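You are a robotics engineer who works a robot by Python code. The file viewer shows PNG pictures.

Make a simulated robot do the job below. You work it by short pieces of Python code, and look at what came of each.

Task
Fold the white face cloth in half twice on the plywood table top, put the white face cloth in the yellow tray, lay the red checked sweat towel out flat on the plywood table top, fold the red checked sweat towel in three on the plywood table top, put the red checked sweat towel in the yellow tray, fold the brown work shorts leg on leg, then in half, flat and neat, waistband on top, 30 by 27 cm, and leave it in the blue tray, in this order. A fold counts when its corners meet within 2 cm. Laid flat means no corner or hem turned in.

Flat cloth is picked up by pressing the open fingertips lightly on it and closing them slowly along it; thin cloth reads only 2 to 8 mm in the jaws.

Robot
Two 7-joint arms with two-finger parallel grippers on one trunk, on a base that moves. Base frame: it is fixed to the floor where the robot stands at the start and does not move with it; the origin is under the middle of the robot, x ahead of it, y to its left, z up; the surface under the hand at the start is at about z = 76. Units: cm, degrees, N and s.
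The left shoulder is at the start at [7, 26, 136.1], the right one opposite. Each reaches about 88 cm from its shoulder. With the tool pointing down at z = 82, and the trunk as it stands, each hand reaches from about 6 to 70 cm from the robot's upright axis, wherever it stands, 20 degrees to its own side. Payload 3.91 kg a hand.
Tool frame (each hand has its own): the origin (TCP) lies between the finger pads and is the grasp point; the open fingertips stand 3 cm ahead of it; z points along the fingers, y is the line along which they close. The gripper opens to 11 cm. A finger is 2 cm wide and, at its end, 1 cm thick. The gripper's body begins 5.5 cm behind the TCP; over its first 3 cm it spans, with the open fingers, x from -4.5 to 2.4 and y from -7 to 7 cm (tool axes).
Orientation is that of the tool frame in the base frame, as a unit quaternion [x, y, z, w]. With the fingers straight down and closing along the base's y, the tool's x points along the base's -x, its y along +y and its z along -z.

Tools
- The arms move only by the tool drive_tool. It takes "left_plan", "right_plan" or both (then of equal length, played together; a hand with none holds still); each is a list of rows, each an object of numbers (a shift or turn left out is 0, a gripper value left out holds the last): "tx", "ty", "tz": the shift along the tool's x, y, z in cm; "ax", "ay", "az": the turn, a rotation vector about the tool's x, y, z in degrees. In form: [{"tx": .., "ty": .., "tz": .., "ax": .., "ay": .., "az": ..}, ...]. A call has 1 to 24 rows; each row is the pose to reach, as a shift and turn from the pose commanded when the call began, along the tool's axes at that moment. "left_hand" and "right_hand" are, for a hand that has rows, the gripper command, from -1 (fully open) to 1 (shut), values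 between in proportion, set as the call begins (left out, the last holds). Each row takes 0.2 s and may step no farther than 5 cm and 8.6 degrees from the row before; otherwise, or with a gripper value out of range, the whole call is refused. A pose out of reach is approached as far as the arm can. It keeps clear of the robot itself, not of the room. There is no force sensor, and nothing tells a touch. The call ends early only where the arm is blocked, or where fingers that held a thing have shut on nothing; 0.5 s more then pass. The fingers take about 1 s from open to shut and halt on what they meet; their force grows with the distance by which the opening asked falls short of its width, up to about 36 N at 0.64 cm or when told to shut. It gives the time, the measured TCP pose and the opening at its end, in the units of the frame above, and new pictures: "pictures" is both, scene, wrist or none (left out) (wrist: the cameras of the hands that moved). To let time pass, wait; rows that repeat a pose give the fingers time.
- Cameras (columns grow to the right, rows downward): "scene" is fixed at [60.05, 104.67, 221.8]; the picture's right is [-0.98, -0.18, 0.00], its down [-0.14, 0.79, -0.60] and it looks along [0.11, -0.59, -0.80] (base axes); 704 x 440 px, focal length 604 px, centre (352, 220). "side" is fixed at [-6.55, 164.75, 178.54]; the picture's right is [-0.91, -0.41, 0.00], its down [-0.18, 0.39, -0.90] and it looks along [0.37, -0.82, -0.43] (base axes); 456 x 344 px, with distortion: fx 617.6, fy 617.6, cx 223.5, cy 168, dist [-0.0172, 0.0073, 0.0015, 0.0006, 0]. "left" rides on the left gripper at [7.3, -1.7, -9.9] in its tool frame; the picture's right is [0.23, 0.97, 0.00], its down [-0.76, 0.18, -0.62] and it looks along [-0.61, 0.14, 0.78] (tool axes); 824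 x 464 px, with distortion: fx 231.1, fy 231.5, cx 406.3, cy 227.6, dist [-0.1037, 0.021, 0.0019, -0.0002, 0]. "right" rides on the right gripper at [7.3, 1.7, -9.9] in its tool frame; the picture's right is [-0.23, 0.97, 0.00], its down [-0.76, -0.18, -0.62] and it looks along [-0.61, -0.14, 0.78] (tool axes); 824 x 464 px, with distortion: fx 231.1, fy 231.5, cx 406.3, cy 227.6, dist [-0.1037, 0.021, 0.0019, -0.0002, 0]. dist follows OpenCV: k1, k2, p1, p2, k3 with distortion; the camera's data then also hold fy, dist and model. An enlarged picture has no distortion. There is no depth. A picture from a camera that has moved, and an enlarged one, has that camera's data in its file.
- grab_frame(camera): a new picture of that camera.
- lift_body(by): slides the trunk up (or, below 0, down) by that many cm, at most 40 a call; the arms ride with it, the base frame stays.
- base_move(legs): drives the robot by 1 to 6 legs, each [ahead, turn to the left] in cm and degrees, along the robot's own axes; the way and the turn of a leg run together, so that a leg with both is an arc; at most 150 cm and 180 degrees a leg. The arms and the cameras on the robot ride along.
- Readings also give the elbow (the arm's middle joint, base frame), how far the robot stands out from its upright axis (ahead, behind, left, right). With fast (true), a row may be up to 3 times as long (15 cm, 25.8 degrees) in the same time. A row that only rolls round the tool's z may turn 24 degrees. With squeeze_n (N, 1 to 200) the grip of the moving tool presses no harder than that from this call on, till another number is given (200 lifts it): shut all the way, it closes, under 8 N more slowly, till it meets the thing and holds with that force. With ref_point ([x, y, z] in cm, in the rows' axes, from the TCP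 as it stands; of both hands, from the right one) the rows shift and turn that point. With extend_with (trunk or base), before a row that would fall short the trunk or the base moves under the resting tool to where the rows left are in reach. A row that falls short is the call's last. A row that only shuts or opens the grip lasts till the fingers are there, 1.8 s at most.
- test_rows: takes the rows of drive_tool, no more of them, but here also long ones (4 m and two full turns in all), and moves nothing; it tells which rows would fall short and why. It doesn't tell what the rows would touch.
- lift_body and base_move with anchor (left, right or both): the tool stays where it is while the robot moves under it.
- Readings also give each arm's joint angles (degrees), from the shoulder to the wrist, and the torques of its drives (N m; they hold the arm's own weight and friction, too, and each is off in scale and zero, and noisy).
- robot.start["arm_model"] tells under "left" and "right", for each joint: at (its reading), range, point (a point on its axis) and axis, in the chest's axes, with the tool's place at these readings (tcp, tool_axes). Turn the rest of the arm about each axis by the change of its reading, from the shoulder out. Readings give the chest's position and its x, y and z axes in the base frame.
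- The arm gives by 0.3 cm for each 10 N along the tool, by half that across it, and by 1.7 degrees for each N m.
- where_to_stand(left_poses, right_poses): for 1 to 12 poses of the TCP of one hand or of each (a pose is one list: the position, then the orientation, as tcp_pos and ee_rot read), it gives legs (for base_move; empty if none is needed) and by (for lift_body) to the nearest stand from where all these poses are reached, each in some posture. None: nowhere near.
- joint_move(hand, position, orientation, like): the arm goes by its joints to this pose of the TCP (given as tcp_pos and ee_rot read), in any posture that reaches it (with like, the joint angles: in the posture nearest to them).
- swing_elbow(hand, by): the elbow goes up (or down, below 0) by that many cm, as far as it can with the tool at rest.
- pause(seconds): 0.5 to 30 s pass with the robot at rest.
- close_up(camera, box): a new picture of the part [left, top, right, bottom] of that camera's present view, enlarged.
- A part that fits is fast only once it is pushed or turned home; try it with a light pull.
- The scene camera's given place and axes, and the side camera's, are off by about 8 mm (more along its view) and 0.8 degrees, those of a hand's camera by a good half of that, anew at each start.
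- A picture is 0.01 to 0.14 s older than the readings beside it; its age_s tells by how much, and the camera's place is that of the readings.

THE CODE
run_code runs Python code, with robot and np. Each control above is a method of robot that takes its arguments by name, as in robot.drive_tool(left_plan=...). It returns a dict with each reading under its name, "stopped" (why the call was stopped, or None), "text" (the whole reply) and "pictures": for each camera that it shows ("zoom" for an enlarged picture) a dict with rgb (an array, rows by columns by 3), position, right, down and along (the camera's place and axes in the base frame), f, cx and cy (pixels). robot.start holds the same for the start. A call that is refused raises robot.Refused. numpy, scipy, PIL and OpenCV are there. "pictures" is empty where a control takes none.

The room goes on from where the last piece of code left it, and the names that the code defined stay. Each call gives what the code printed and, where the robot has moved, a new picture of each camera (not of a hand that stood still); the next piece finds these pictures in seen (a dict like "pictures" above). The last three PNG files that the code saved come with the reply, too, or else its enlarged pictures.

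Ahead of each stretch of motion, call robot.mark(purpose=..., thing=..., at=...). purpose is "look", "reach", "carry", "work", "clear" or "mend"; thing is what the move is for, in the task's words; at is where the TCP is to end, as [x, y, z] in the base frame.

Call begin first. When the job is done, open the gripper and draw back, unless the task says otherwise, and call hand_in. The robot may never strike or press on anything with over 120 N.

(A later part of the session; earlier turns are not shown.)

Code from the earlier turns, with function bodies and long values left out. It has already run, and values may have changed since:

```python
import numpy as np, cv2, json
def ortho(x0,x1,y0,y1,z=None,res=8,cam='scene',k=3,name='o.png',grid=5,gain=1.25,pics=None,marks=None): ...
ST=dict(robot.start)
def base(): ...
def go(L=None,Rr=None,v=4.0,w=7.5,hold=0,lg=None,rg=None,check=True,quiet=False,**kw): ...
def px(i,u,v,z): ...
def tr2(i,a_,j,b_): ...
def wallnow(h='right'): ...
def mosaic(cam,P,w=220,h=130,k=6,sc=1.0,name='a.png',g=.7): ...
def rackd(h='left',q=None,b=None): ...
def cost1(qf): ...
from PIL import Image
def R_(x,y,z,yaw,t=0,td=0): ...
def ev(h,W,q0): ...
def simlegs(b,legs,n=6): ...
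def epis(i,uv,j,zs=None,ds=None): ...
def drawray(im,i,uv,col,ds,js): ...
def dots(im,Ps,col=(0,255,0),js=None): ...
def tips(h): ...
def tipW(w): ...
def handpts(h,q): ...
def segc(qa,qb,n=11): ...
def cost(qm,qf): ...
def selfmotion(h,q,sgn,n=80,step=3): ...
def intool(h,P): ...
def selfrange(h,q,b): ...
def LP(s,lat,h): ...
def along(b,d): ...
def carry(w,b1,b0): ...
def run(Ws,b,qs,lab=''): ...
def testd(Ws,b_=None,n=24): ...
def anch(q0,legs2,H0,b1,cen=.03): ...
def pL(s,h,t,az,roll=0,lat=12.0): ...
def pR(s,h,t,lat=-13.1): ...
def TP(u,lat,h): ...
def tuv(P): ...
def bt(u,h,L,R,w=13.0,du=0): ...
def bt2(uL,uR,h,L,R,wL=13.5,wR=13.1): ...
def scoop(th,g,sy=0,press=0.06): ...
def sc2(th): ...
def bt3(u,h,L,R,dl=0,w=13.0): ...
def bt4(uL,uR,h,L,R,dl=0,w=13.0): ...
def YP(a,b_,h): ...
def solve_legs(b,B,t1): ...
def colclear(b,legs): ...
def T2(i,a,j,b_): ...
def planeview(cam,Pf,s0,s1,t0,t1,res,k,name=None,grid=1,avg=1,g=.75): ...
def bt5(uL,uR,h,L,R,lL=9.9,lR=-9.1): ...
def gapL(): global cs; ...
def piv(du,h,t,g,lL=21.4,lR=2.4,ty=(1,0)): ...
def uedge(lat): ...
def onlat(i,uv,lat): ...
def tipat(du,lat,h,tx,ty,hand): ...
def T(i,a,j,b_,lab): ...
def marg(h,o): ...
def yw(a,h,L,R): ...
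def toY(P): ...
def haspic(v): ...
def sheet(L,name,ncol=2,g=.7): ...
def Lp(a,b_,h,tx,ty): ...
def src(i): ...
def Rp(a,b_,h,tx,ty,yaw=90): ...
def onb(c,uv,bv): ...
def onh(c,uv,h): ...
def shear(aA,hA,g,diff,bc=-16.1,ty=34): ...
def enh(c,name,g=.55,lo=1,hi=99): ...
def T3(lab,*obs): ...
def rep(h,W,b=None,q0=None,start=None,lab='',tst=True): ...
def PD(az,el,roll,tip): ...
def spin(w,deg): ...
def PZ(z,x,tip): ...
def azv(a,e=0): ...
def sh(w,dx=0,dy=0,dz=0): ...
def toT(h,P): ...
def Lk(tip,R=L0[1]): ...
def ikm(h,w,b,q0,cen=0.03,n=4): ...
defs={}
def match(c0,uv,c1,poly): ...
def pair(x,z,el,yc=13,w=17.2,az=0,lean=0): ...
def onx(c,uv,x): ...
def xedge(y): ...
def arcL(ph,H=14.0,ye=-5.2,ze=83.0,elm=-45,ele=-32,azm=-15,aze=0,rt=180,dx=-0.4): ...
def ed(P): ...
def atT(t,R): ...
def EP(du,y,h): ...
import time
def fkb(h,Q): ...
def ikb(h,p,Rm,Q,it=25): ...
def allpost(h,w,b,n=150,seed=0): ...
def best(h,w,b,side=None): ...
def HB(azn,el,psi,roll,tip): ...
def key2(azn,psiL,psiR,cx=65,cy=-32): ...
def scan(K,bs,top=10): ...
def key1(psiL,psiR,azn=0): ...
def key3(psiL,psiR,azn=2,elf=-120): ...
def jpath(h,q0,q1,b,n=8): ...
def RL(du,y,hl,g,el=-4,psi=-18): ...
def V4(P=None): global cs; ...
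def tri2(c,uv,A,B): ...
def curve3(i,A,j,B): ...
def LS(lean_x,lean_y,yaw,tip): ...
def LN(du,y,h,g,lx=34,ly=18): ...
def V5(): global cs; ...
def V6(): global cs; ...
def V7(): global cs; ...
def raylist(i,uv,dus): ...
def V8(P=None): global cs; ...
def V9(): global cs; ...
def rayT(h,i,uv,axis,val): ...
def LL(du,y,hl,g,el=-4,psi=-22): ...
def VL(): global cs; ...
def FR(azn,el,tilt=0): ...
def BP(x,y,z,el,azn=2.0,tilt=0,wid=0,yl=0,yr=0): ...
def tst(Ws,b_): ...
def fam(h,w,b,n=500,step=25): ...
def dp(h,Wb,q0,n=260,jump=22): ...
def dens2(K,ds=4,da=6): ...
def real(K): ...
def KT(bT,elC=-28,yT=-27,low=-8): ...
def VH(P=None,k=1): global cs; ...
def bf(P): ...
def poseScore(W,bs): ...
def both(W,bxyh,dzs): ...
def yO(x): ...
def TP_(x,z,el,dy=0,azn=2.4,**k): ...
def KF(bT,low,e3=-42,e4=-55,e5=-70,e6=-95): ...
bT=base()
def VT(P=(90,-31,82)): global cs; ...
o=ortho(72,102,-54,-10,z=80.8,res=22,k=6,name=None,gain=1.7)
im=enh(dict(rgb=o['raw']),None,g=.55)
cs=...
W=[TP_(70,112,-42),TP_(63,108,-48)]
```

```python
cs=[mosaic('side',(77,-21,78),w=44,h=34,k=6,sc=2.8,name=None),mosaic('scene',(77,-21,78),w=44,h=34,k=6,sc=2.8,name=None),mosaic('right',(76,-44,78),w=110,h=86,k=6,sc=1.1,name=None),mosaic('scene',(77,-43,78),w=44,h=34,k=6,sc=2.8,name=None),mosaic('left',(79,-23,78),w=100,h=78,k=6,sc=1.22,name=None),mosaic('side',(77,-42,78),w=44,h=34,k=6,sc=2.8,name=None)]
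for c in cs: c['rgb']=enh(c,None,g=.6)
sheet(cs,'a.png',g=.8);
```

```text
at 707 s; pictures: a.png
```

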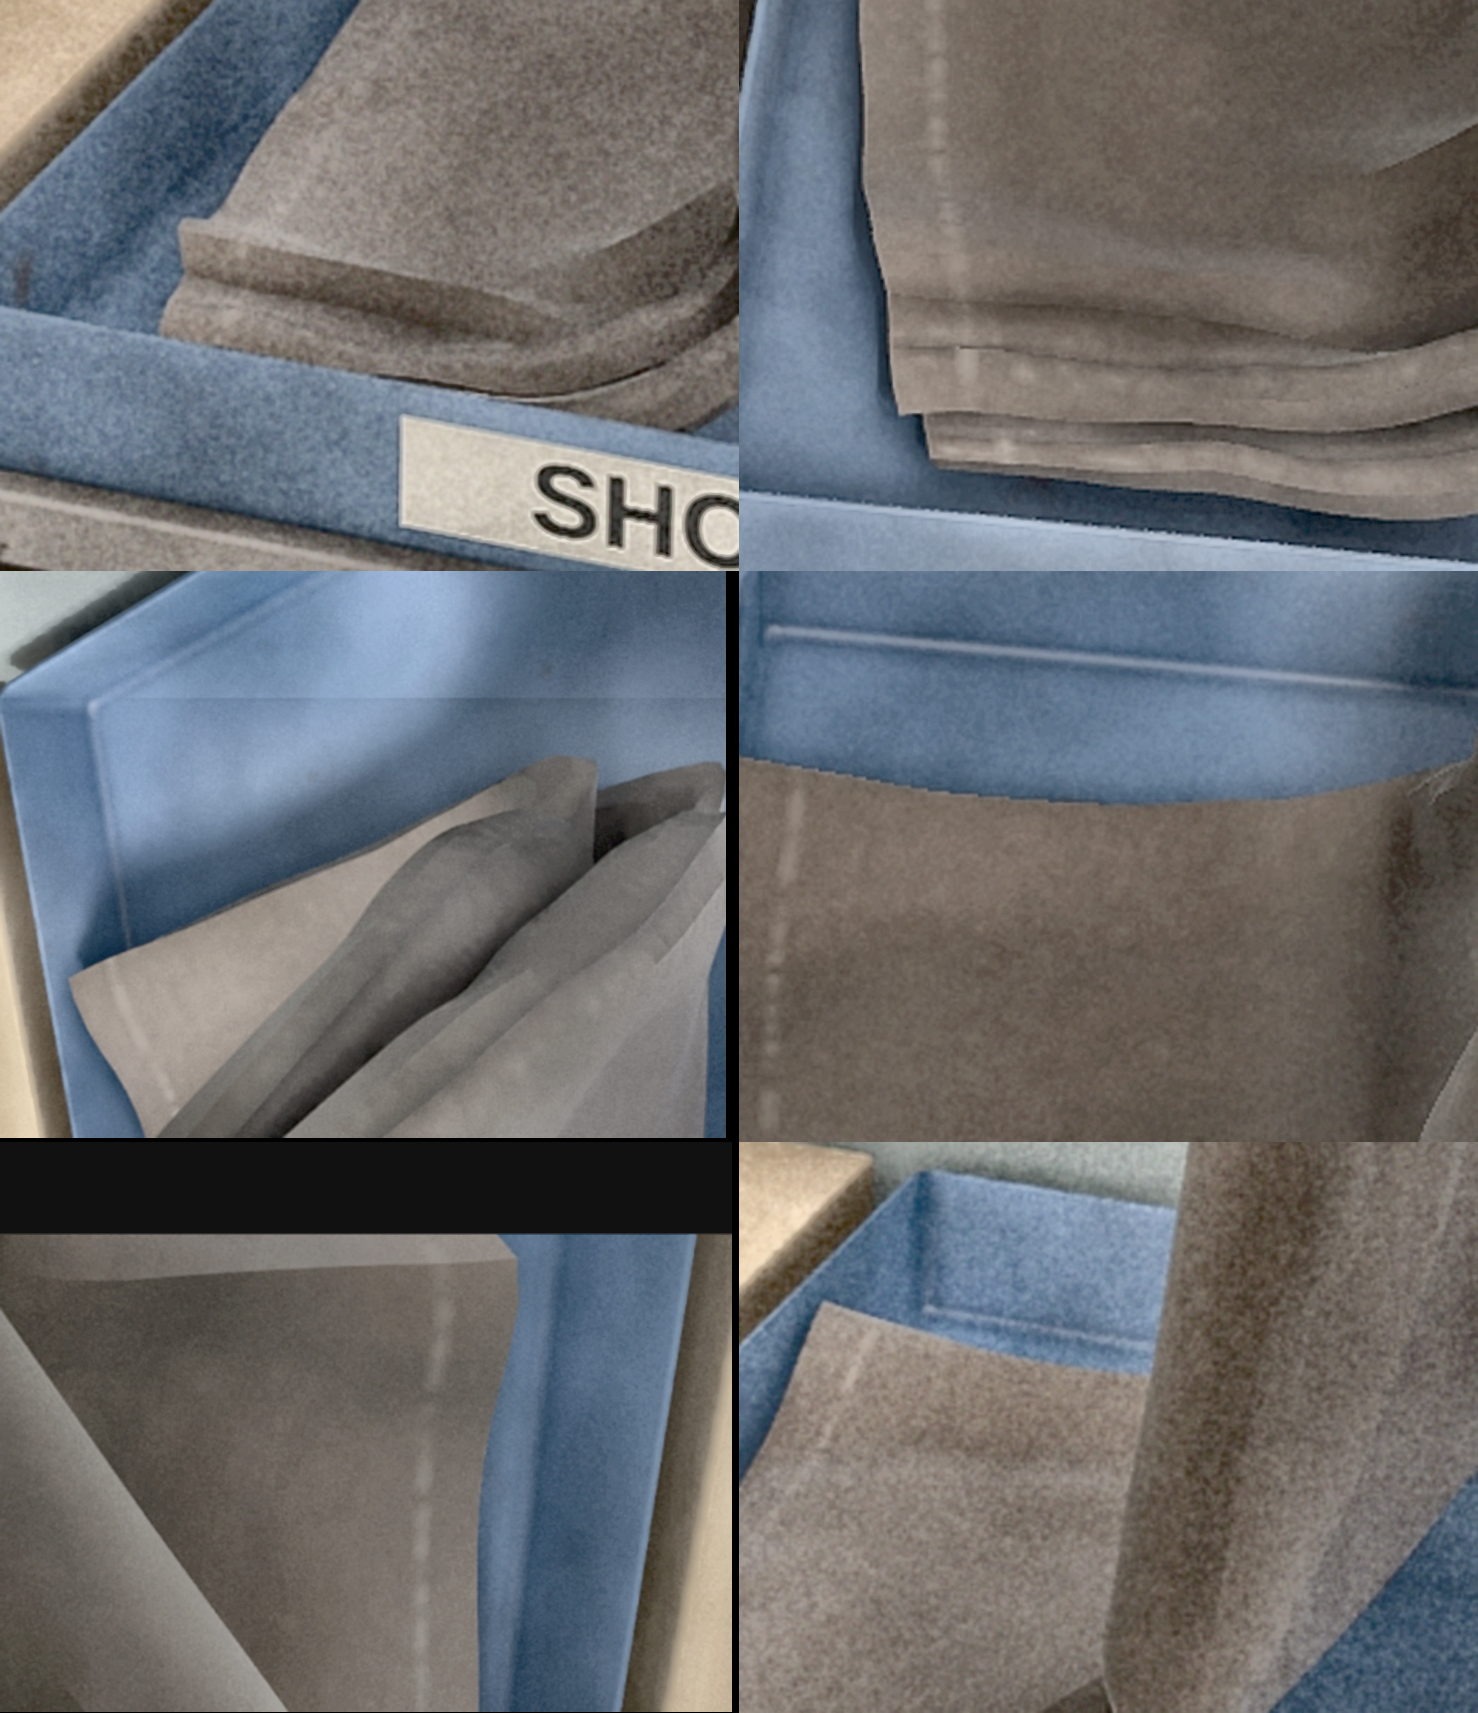

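```python
for lab,a in [('L inner',(0,(160,332),1,(900,415))),('ridge',(0,(182,220),4,(517,1260))),('ridge s',(0,(182,220),1,(880,262))),('L outer',(2,(70,978),5,(822,1302))),('groove',(0,(186,280),1,(893,347)))]:
    P,e=tr2(*a); print(lab,P.round(2),e)
print('R inner',px(1,932,462,76.6).round(2),px(1,932,462,77).round(2))
for uv in[(200,922),(330,868),(400,838)]: print('R side',px(2,*uv,76.6).round(1))
print('L bend outer',px(2,570,758,79).round(1),'R bend outer',px(2,715,763,77.5).round(1))
print('hem',[px(1,u,v,77.1).round(1) for u,v in[(860,10),(863,180)]],px(4,480,1600,77.1).round(1))
print('R inner edge',[px(1,u,v,76.6).round(1) for u,v in[(1200,487),(1400,517)]])
```

```text
L inner [ 80.36 -17.34  77.79] 0.02
ridge [ 81.2  -20.34  78.99] 0.03
ridge s [ 81.12 -19.9   79.18] 0.1
L outer [ 84.95 -43.22  79.26] 0.0
groove [ 80.57 -18.69  78.31] 0.21
R inner [ 79.76 -17.28  76.6 ] [ 79.7  -16.94  77.  ]
R side [ 82.1 -43.9  76.6]
R side [ 77.8 -44.1  76.6]
R side [ 75.8 -44.3  76.6]
L bend outer [ 70.2 -44.4  79. ] R bend outer [ 67.7 -43.6  77.5]
hem [array([ 83. , -28. ,  77.1]), array([ 82.2, -23.6,  77.1])] [ 82.7 -25.9  77.1]
R inner edge [array([ 74.7, -17.5,  76.6]), array([ 70.9, -17.5,  76.6])]
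at 707 s; pictures: none, as the robot has not moved
```

```python
W=[TP_(61.5,108,-50,dy=-0.4,tilt=-9),TP_(57.7,108,-52,dy=-0.8,tilt=-9)]
print([tipW(w).round(1) for w in W[-1]])
print(testd(W)[:200])
go([w[0] for w in W],[w[1] for w in W],v=1.2,w=4)
print(wallnow())
VT((74,-31,80))
```

```text
[array([ 58.3, -22.8, 106.9]), array([ 57.1, -36.4, 109.1])]
every row is in reach
l tip [ 58.3  -22.75 106.9 ] err [-0.    0.04  0.05] [-0.3  0.2 -0.2] gap 0.57 q [ 45  -3 -87 104   8 -92   9] el [59.7, 15.6, 115.6]
r tip [ 57.1  -36.45 109.11] err [ 0.02 -0.03 -0.04] [ 0.1 -0.1 -0.1] gap 0.63 q [ 25  44 -54 134  18 -98 -62] el [22.0, -46.4, 116.8]
t 708.5 base (20.8, 8.5, -21.1, 5.9) stopped None
7.8
at 709 s; pictures: scene, right, left, side, a.png
```

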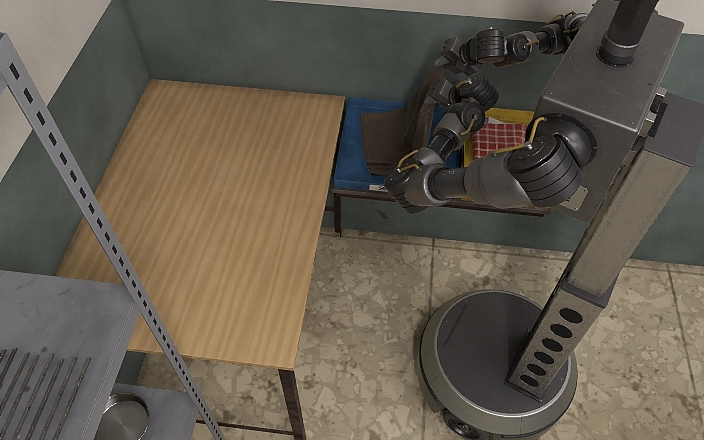

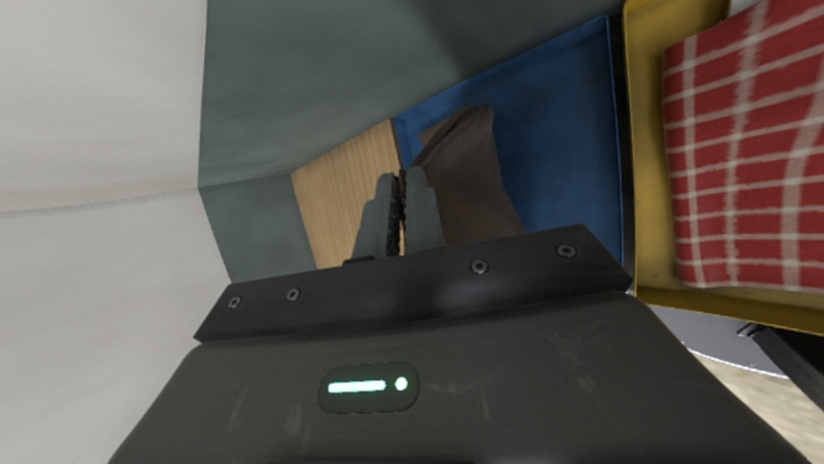

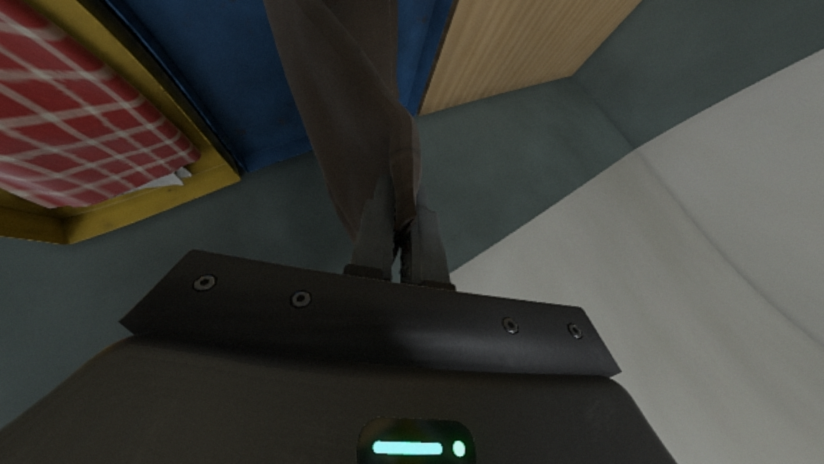

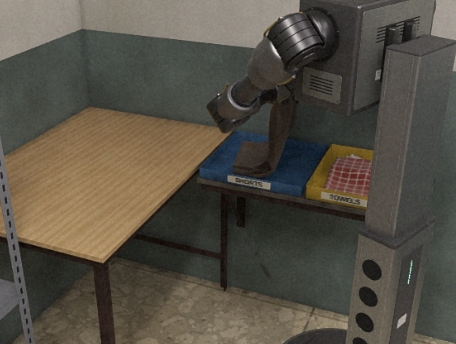

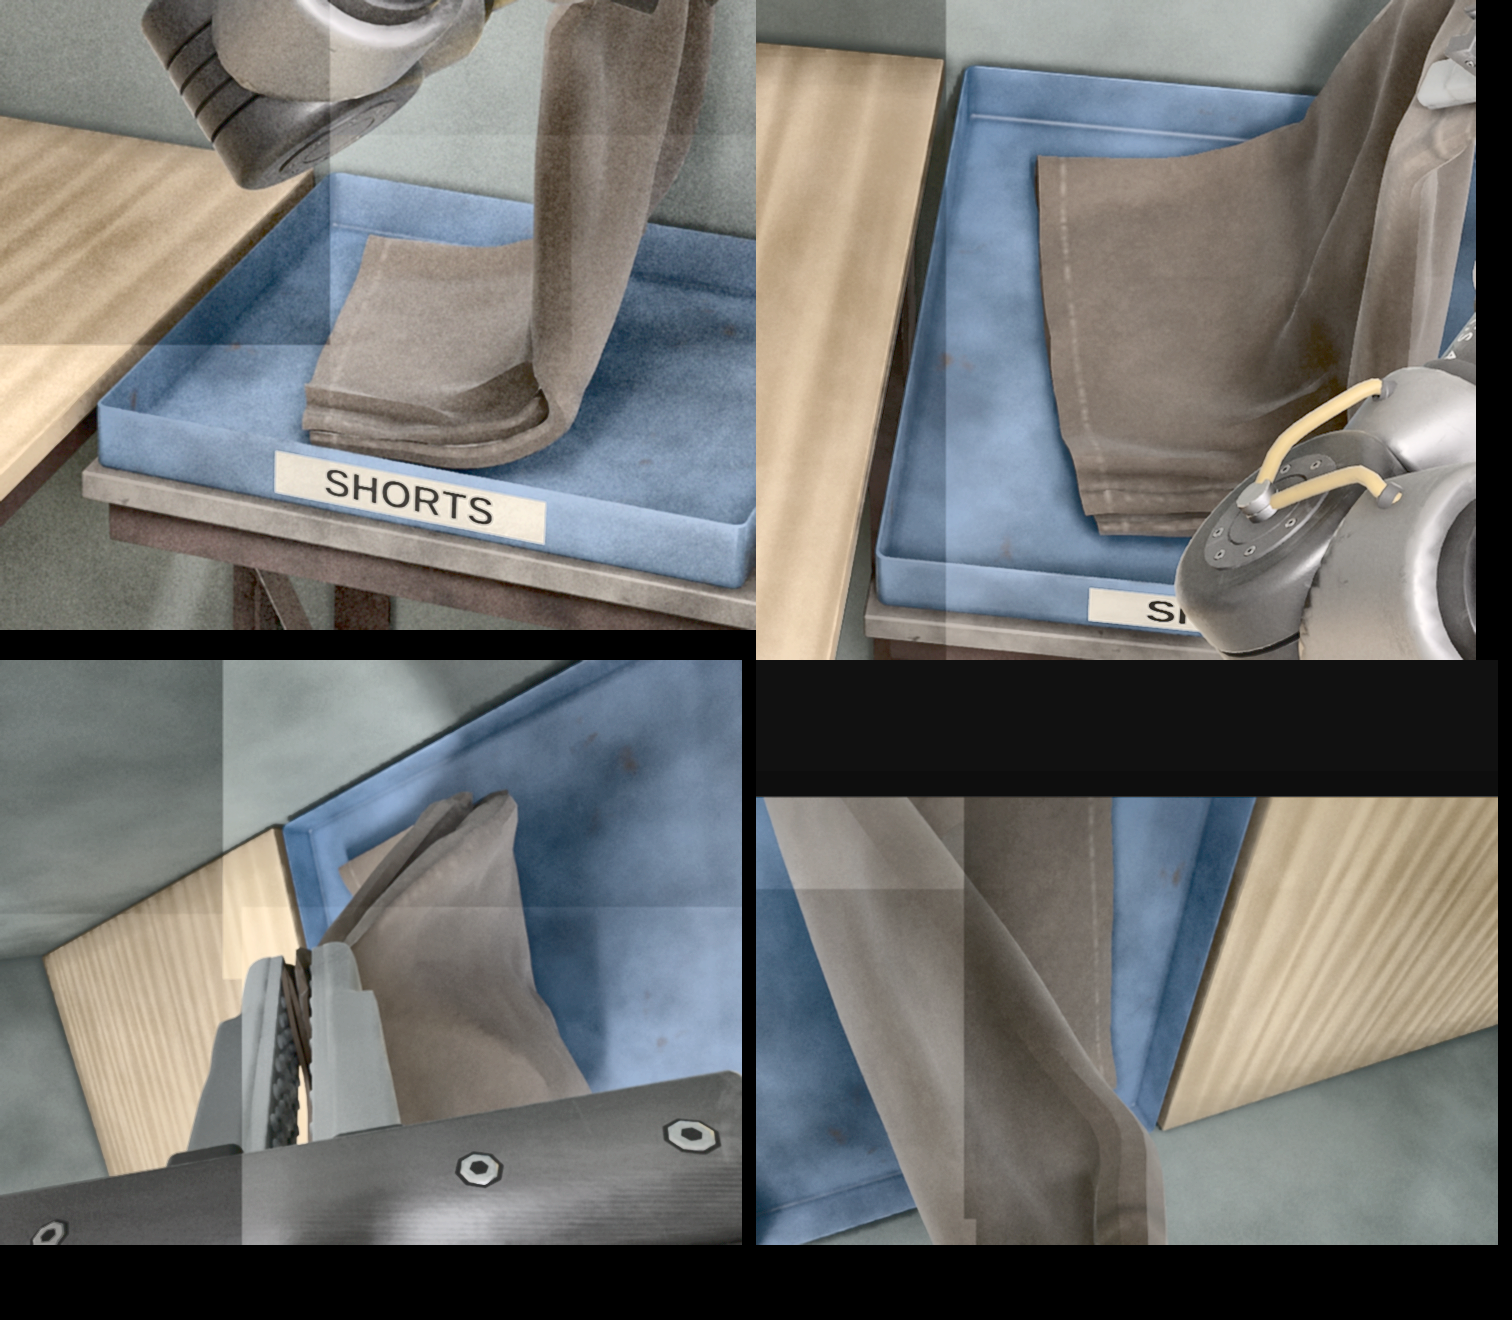

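```python
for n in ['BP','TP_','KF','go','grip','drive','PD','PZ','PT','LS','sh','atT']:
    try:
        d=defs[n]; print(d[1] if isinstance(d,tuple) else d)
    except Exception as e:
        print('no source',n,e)
VT((74,-33,77))
```

```text
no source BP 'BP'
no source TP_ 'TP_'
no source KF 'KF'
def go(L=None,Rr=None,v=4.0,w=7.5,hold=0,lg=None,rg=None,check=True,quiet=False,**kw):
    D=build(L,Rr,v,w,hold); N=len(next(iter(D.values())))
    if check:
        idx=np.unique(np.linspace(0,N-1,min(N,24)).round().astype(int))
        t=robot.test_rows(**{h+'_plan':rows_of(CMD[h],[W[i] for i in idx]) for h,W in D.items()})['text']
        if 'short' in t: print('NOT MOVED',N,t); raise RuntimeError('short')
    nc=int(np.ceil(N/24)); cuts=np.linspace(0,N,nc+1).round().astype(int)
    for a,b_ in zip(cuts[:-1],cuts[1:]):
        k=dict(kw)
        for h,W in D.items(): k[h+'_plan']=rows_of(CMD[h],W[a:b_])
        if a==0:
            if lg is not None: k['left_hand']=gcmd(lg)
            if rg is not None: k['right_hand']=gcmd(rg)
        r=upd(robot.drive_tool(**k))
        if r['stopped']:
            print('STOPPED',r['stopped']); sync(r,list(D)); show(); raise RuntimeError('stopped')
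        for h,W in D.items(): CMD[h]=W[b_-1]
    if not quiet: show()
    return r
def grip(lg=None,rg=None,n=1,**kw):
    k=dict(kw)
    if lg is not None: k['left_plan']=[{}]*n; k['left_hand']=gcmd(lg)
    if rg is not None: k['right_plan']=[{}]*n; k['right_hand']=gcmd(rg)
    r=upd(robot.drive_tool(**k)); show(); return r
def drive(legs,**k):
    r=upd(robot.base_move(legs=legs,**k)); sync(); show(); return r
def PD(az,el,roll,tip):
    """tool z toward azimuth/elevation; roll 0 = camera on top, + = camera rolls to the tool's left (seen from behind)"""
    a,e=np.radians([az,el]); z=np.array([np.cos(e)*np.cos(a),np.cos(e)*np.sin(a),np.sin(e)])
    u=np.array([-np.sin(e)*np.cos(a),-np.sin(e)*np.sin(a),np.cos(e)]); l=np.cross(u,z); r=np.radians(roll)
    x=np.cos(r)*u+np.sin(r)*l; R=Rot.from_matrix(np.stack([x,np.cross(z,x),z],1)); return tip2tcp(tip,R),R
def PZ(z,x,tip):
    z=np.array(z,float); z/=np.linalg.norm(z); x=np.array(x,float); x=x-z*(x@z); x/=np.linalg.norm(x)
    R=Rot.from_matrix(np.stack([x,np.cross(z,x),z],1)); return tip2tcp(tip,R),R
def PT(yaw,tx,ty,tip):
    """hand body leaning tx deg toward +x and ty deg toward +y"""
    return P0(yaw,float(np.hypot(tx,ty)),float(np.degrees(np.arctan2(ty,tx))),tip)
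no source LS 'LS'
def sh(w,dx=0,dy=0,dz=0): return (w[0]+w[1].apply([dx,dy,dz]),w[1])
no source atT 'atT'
at 709 s; pictures: a.png
```

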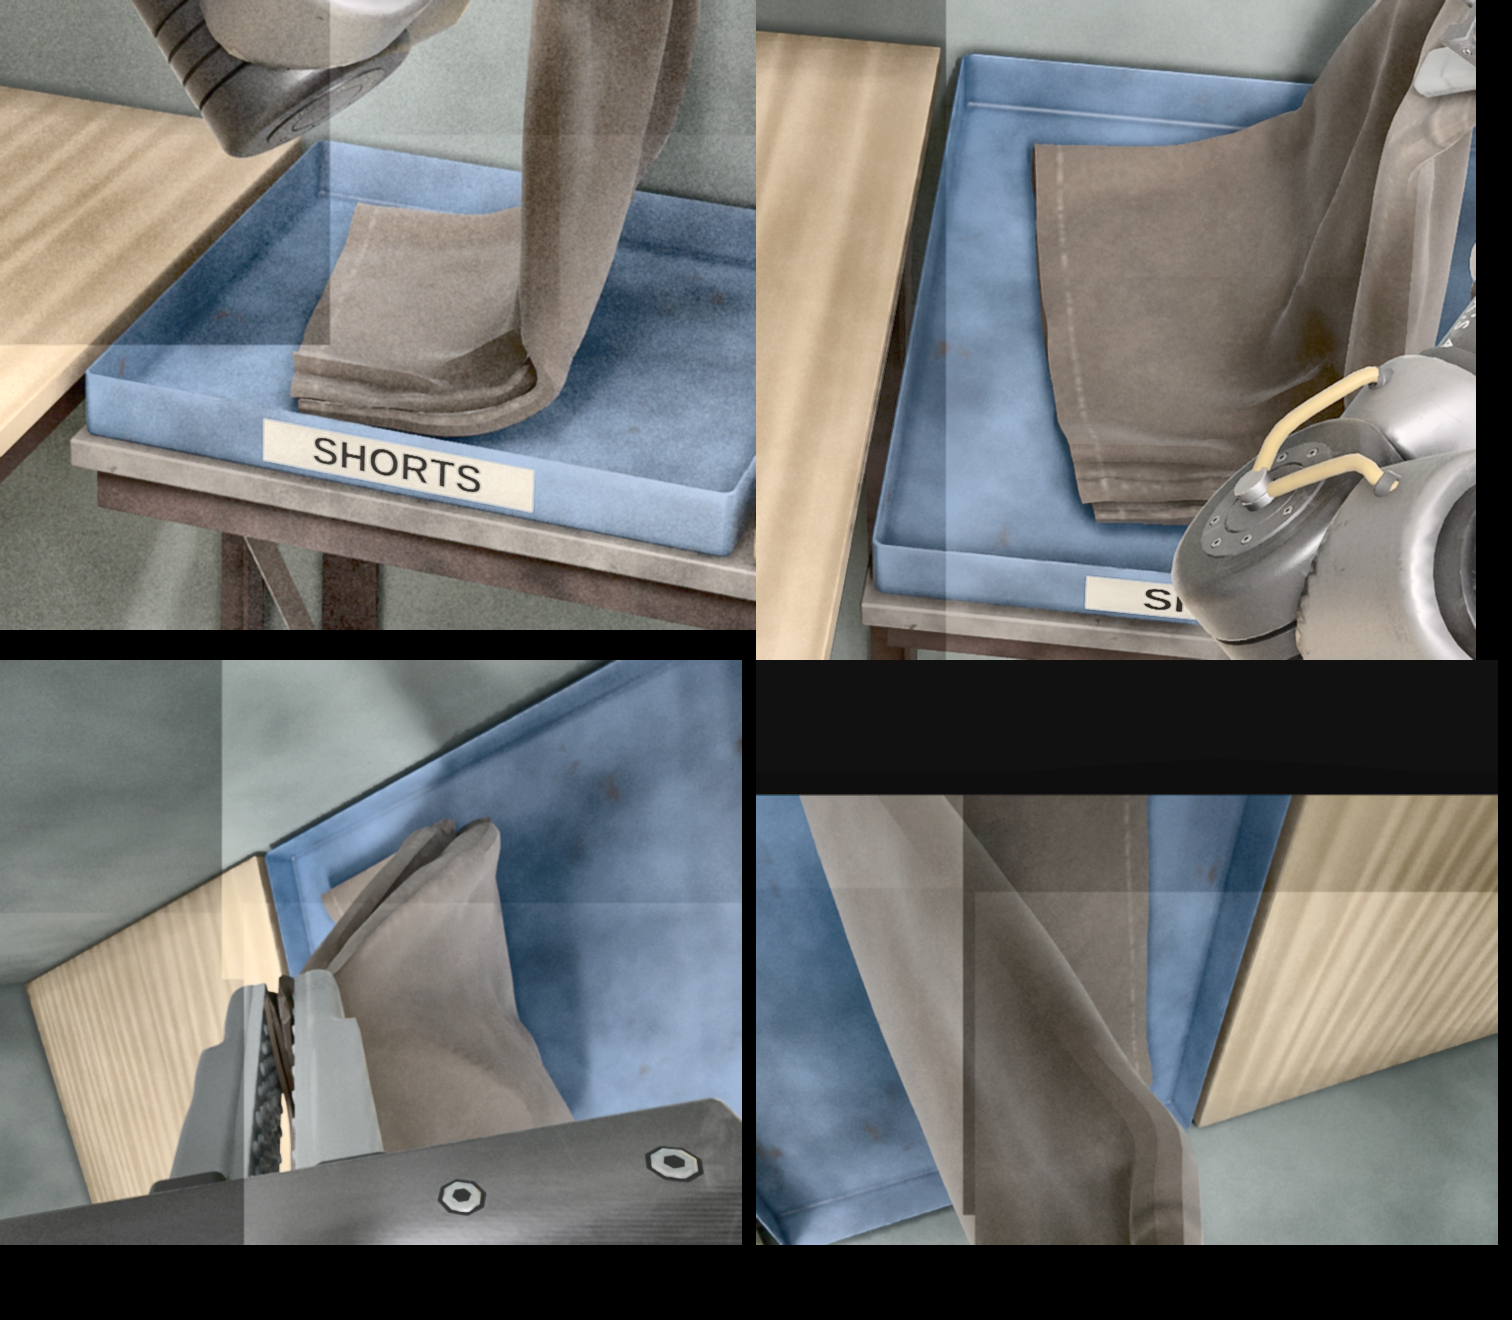

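```python
print('L outer',tr2(0,(357,204),1,(1035,145)), px(1,1035,145,77.0))
print('L outer scene+right',tr2(2,(322,897),1,(1035,145)))
print('L inner',tr2(0,(291,397),1,(1082,503)), px(1,1082,503,77.3))
print('R inner',tr2(0,(298,411),1,(1097,521)), px(1,1097,521,76.6))
for uv in [(1035,145),(1036,220),(1042,300),(1050,380),(1058,425),(1068,447),(1082,503),(1097,521),(1180,524),(1100,147),(1170,146),(1240,132)]:
    print(uv,px(1,*uv,77.0))
i=0
import re
N=0
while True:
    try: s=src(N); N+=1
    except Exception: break
print(N)
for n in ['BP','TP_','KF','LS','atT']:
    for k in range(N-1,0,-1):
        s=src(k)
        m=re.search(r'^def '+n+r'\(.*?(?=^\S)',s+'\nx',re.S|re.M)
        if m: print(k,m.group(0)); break
```

```text
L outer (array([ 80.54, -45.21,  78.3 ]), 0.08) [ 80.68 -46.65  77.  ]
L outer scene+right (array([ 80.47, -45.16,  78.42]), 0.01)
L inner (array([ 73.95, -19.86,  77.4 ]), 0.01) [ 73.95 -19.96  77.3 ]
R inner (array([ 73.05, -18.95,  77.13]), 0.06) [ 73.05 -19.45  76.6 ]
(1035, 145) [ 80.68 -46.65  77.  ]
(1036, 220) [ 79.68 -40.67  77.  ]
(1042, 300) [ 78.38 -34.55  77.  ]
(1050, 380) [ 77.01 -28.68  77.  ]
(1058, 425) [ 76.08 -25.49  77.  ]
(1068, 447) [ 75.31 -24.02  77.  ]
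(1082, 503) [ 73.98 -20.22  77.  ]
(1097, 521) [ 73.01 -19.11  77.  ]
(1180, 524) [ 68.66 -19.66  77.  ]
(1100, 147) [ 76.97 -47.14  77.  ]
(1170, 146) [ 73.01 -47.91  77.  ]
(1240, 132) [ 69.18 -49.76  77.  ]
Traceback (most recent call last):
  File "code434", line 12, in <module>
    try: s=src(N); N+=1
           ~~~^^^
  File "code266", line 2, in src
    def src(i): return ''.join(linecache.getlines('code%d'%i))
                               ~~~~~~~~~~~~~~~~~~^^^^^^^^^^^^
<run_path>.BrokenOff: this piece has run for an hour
at 709 s; pictures: none, as the robot has not moved
```

```python
import time,re
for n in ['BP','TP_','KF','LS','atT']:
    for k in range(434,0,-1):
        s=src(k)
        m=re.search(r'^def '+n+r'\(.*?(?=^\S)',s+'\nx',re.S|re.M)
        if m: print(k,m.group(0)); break
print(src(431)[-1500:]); print('----'); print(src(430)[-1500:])
print(bT, base())
```

```text
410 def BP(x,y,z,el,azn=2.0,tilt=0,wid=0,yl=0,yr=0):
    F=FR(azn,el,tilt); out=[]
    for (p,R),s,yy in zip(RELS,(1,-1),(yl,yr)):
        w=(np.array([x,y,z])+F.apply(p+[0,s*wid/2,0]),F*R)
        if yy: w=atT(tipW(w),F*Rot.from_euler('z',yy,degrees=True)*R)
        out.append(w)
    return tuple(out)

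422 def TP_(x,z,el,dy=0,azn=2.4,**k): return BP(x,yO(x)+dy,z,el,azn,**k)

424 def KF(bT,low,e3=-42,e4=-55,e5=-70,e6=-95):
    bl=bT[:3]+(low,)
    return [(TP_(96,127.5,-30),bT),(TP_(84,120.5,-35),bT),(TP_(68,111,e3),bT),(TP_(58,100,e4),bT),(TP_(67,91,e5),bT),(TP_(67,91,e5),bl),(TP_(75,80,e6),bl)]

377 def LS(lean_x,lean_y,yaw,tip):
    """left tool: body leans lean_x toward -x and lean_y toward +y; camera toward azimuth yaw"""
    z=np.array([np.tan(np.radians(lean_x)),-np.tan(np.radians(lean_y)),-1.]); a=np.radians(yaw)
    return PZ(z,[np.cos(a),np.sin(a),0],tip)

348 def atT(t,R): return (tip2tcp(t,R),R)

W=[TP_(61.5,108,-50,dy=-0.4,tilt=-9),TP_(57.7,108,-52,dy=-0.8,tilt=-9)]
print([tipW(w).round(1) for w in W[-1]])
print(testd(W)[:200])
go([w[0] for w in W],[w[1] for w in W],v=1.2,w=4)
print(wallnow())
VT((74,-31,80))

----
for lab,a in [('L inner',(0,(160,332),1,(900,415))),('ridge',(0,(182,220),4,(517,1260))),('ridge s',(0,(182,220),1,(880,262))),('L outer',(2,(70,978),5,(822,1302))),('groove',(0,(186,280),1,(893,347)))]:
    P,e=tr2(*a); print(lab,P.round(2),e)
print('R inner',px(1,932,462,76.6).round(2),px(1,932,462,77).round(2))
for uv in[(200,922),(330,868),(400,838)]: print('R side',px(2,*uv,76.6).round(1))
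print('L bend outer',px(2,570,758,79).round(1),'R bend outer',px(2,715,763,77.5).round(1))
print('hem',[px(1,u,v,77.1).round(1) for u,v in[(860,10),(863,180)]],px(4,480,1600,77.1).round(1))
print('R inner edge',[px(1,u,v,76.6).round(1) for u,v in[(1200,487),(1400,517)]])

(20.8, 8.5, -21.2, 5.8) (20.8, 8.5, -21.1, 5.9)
at 709 s; pictures: none, as the robot has not moved
```

```python
import os,glob
for f in sorted(glob.glob('*.png'),key=os.path.getmtime): print(f,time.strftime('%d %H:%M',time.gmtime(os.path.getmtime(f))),Image.open(f).size,end=' | ')
print()
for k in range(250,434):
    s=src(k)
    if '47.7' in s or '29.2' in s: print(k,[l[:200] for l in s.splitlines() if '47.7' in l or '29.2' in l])
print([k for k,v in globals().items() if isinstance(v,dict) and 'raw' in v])
```

```text
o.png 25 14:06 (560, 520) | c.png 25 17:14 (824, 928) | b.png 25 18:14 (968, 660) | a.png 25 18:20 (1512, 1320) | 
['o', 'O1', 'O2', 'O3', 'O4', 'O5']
at 709 s; pictures: none, as the robot has not moved
```

```python
ims=[]
for k in ['o','O1','O2','O3','O4','O5']:
    v=globals()[k]; print(k,v['raw'].shape,v['x1'],v['y1'],v['res'],v['z'])
    im=v['raw']; s=500/max(im.shape[:2]); im=cv2.resize(im,None,fx=s,fy=s); o_=np.zeros((500,500,3),np.uint8); o_[:im.shape[0],:im.shape[1]]=im; ims.append(o_)
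Image.fromarray(np.vstack([np.hstack(ims[:3]),np.hstack(ims[3:])])).save('b.png')
print(robot.start['pictures'].keys())
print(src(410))
```

```text
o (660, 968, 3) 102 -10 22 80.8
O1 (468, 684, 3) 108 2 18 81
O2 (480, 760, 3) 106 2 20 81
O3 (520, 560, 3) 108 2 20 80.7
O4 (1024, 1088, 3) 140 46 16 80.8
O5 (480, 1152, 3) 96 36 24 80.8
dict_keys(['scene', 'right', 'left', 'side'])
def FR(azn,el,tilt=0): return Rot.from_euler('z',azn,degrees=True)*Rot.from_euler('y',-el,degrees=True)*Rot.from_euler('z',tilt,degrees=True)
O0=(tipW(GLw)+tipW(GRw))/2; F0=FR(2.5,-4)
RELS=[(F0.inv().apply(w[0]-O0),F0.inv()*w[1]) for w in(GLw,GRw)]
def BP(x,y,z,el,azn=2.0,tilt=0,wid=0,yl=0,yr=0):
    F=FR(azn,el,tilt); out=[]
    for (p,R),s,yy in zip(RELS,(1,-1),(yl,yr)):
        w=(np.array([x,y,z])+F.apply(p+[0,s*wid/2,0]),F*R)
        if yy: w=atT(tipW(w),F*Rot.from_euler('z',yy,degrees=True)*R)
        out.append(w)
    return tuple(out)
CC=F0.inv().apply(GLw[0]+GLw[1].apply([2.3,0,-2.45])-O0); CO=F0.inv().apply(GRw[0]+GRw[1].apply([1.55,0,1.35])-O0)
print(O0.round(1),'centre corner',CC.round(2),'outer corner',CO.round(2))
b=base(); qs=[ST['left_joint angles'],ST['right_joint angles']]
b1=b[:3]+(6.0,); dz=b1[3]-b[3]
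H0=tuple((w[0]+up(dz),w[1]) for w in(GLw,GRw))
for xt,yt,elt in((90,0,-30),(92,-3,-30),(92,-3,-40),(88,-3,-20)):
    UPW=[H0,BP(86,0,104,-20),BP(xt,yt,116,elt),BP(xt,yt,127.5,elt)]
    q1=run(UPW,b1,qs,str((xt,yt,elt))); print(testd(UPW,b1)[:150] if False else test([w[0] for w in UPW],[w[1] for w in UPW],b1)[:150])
at 709 s; pictures: b.png
```

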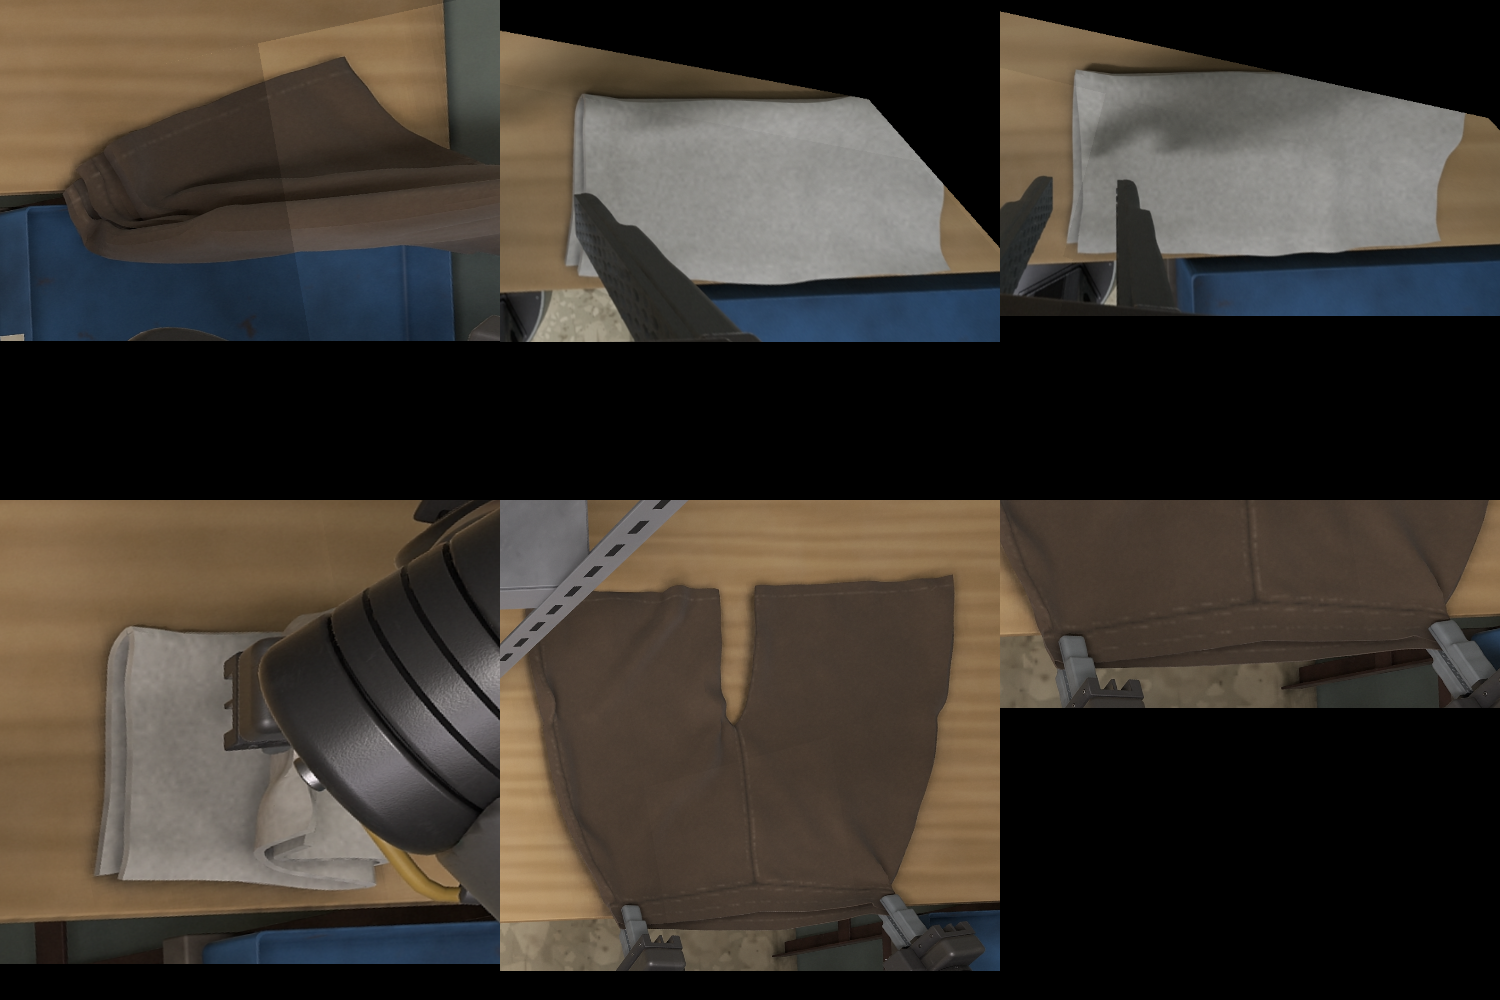

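```python
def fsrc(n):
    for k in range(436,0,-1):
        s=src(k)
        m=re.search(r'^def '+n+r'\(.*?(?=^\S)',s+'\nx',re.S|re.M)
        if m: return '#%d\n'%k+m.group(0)
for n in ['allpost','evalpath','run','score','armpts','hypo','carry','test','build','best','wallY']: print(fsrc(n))
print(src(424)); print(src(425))
```

```text
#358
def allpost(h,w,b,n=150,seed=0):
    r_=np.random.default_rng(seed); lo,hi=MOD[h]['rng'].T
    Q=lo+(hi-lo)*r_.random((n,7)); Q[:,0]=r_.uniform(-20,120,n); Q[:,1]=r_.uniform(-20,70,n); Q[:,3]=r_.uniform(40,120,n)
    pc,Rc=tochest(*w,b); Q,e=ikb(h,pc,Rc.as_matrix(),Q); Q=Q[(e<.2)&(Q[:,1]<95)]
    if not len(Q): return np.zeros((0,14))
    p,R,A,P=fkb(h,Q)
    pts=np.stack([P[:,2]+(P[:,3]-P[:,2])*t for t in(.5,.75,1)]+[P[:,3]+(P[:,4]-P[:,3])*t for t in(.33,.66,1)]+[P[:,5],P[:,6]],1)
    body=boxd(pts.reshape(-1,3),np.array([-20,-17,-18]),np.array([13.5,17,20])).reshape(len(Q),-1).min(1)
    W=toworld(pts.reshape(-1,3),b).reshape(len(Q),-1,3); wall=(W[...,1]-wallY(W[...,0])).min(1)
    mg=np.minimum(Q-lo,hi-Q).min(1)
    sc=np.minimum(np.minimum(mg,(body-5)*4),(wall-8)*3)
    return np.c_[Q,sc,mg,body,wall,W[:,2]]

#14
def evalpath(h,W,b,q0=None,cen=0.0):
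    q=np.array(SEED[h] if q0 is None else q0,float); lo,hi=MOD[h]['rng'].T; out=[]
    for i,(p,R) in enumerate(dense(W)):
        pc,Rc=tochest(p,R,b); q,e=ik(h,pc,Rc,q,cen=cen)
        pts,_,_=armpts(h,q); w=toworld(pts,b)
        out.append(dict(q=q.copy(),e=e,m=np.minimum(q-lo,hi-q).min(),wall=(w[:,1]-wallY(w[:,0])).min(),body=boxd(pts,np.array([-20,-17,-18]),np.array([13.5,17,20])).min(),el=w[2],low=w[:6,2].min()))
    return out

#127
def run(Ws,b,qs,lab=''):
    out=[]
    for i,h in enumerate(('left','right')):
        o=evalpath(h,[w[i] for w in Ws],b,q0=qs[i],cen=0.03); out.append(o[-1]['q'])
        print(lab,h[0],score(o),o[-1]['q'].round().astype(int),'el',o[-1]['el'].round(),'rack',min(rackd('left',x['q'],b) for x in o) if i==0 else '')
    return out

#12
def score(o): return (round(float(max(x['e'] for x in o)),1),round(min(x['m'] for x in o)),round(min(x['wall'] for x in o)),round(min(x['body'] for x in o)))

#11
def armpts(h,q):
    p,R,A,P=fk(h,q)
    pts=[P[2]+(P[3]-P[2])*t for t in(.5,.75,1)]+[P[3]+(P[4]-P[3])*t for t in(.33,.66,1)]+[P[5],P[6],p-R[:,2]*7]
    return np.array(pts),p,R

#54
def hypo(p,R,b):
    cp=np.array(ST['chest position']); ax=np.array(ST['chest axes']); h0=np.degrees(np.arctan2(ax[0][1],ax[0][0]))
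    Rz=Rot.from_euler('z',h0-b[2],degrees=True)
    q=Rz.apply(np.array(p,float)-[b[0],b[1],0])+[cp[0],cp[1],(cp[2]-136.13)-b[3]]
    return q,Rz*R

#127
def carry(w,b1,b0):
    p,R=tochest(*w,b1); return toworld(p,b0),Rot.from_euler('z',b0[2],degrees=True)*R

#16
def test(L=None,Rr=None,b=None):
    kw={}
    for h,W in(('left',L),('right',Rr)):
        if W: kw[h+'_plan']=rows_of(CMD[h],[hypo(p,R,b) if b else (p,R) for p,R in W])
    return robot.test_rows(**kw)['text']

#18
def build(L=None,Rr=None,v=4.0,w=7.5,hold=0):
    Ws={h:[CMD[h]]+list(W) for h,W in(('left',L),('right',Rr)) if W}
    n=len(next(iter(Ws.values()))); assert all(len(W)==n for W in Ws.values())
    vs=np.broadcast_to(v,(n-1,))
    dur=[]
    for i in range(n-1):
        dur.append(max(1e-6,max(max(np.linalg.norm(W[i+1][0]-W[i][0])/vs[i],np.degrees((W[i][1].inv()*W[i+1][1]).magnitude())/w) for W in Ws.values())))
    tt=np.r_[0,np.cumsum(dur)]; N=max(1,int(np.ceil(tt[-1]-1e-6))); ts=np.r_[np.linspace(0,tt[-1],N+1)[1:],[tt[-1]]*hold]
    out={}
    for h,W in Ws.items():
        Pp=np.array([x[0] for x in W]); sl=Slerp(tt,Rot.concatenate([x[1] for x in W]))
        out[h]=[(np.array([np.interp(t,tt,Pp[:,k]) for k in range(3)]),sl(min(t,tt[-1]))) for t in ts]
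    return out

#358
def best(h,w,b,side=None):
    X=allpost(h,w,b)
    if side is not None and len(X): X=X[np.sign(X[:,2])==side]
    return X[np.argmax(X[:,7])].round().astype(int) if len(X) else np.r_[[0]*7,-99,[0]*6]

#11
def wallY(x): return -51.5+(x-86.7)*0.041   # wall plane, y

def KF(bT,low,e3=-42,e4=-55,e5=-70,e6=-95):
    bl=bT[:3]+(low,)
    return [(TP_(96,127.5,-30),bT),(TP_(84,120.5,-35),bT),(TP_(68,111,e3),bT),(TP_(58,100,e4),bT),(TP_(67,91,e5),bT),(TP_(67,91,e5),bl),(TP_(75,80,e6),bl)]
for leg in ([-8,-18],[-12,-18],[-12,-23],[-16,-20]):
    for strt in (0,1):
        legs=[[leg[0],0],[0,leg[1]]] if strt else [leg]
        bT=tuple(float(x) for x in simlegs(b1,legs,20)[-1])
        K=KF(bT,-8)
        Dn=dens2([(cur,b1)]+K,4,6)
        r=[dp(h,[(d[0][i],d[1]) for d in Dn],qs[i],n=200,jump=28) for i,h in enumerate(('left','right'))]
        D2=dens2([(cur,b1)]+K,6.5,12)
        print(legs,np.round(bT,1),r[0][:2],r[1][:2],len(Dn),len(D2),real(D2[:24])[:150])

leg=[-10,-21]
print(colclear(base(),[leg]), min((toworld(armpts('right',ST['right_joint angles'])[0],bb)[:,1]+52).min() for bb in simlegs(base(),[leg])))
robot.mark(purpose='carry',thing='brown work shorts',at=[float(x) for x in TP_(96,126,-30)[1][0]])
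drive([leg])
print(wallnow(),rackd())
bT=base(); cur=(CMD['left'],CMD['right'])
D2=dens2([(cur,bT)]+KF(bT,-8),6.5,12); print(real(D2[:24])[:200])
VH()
at 709 s; pictures: none, as the robot has not moved
```

```python
t0=time.time()
KEY=[TP_(52.5,100,-58),TP_(61,97,-70),TP_(68,89,-84),TP_(72.5,81.5,-98)]
qs=[np.array(ST['left_joint angles']),np.array(ST['right_joint angles'])]
def sc_(h,w,b,side):
    X=allpost(h,w,b,n=70)
    if len(X): X=X[X[:,8]>0]
    if len(X) and side: X=X[np.sign(X[:,2])==side]
    return int(X[:,7].max()) if len(X) else -99
b=base()
for bb in [b[:3],(15.2,10.7,-21.1),(24.5,7,-21.1),(20.8,8.5,-33),(20.8,8.5,-45),(20.8,8.5,-10)]:
    print(bb)
    for tr in (6,0,-6,-12):
        print('  ',tr,[(sc_('left',k[0],bb+(tr,),-1),sc_('right',k[1],bb+(tr,),-1)) for k in KEY])
    if time.time()-t0>200: break
print(time.time()-t0)
```

```text
(20.8, 8.5, -21.1)
   6 [(13, 14), (15, 19), (17, 26), (-99, -99)]
   0 [(10, 6), (11, 9), (19, 20), (7, 22)]
   -6 [(2, 1), (11, -1), (20, 16), (14, 20)]
   -12 [(-99, -99), (9, -1), (20, 17), (18, 12)]
(15.2, 10.7, -21.1)
   6 [(13, 24), (15, 23), (9, 31), (-99, -99)]
   0 [(11, 16), (13, 13), (14, 24), (-99, -99)]
   -6 [(9, 5), (12, 8), (16, 20), (-99, -99)]
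   -12 [(2, -3), (10, 7), (17, 15), (6, 20)]
(24.5, 7, -21.1)
   6 [(13, 8), (12, 18), (20, 21), (6, 23)]
   0 [(6, 0), (13, 7), (21, 14), (16, 25)]
   -6 [(-99, -99), (8, -4), (20, 12), (20, 14)]
   -12 [(-99, -99), (6, -5), (18, 10), (22, 11)]
(20.8, 8.5, -33)
   6 [(12, 23), (20, 22), (33, 23), (24, -99)]
   0 [(4, 16), (17, 13), (32, 20), (31, -99)]
   -6 [(-99, 4), (14, 8), (32, 20), (32, -99)]
   -12 [(-99, 0), (12, 8), (30, 17), (35, 9)]
(20.8, 8.5, -45)
   6 [(6, 25), (22, 22), (40, 5), (45, -99)]
   0 [(-99, 19), (14, 19), (37, 8), (39, -99)]
   -6 [(-99, 8), (9, 19), (33, 7), (39, -99)]
   -12 [(-99, 9), (10, 21), (27, 7), (38, -99)]
(20.8, 8.5, -10)
   6 [(5, 7), (6, 18), (1, 20), (-99, 32)]
   0 [(3, -99), (2, 7), (4, 14), (-99, 23)]
   -6 [(0, -99), (0, -4), (5, 11), (-99, 13)]
   -12 [(-99, -99), (-99, -5), (5, 7), (-99, 9)]
3.0396995544433594
at 709 s; pictures: none, as the robot has not moved
```

```python
t0=time.time(); res=[]
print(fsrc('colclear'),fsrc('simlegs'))
for ah in (-4,0,2,4,6):
  for tn in (0,-4,-7,-10,-14):
    bb=tuple(float(x) for x in simlegs(b,[[ah,tn]],10)[-1][:3])
    for tr in (6,3,0,-3):
        s=[(sc_('left',k[0],bb+(tr,),-1),sc_('right',k[1],bb+(tr,),-1)) for k in KEY]
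        res.append((np.min(s),ah,tn,tr,np.round(bb,1),s))
res.sort(key=lambda r:-r[0])
for r in res[:14]: print(r)
print(time.time()-t0)
```

```text
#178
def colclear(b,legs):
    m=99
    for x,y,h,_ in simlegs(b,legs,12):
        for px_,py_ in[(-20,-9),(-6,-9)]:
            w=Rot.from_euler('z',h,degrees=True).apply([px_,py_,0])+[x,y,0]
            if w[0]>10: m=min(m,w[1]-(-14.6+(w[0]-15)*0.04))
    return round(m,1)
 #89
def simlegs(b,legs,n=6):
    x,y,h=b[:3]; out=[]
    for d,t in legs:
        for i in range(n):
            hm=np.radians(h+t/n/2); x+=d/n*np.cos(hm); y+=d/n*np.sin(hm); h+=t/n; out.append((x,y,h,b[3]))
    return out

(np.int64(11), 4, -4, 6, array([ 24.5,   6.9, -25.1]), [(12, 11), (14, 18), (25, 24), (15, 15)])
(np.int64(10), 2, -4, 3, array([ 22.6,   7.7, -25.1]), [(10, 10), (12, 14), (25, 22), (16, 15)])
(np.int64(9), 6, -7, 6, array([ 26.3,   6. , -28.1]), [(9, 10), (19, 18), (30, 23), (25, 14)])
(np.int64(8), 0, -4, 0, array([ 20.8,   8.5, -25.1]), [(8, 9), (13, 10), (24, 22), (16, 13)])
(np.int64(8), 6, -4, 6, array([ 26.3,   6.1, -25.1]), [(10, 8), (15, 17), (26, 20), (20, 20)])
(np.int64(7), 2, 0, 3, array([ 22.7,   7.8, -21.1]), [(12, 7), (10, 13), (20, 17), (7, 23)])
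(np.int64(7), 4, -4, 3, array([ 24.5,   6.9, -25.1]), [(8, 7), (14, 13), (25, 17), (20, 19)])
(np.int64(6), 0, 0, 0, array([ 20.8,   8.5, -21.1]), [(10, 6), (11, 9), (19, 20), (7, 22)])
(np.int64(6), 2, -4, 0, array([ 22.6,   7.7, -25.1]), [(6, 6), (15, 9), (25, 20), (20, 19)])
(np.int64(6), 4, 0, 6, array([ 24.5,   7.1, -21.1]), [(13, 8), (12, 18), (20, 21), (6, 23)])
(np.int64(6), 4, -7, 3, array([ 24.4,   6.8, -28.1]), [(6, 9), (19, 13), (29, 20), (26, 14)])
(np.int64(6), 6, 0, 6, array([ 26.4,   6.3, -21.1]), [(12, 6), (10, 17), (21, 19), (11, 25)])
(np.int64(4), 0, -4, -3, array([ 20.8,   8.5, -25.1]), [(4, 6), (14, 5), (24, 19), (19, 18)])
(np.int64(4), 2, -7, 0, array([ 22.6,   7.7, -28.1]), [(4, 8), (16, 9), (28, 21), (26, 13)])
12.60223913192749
at 709 s; pictures: none, as the robot has not moved
```

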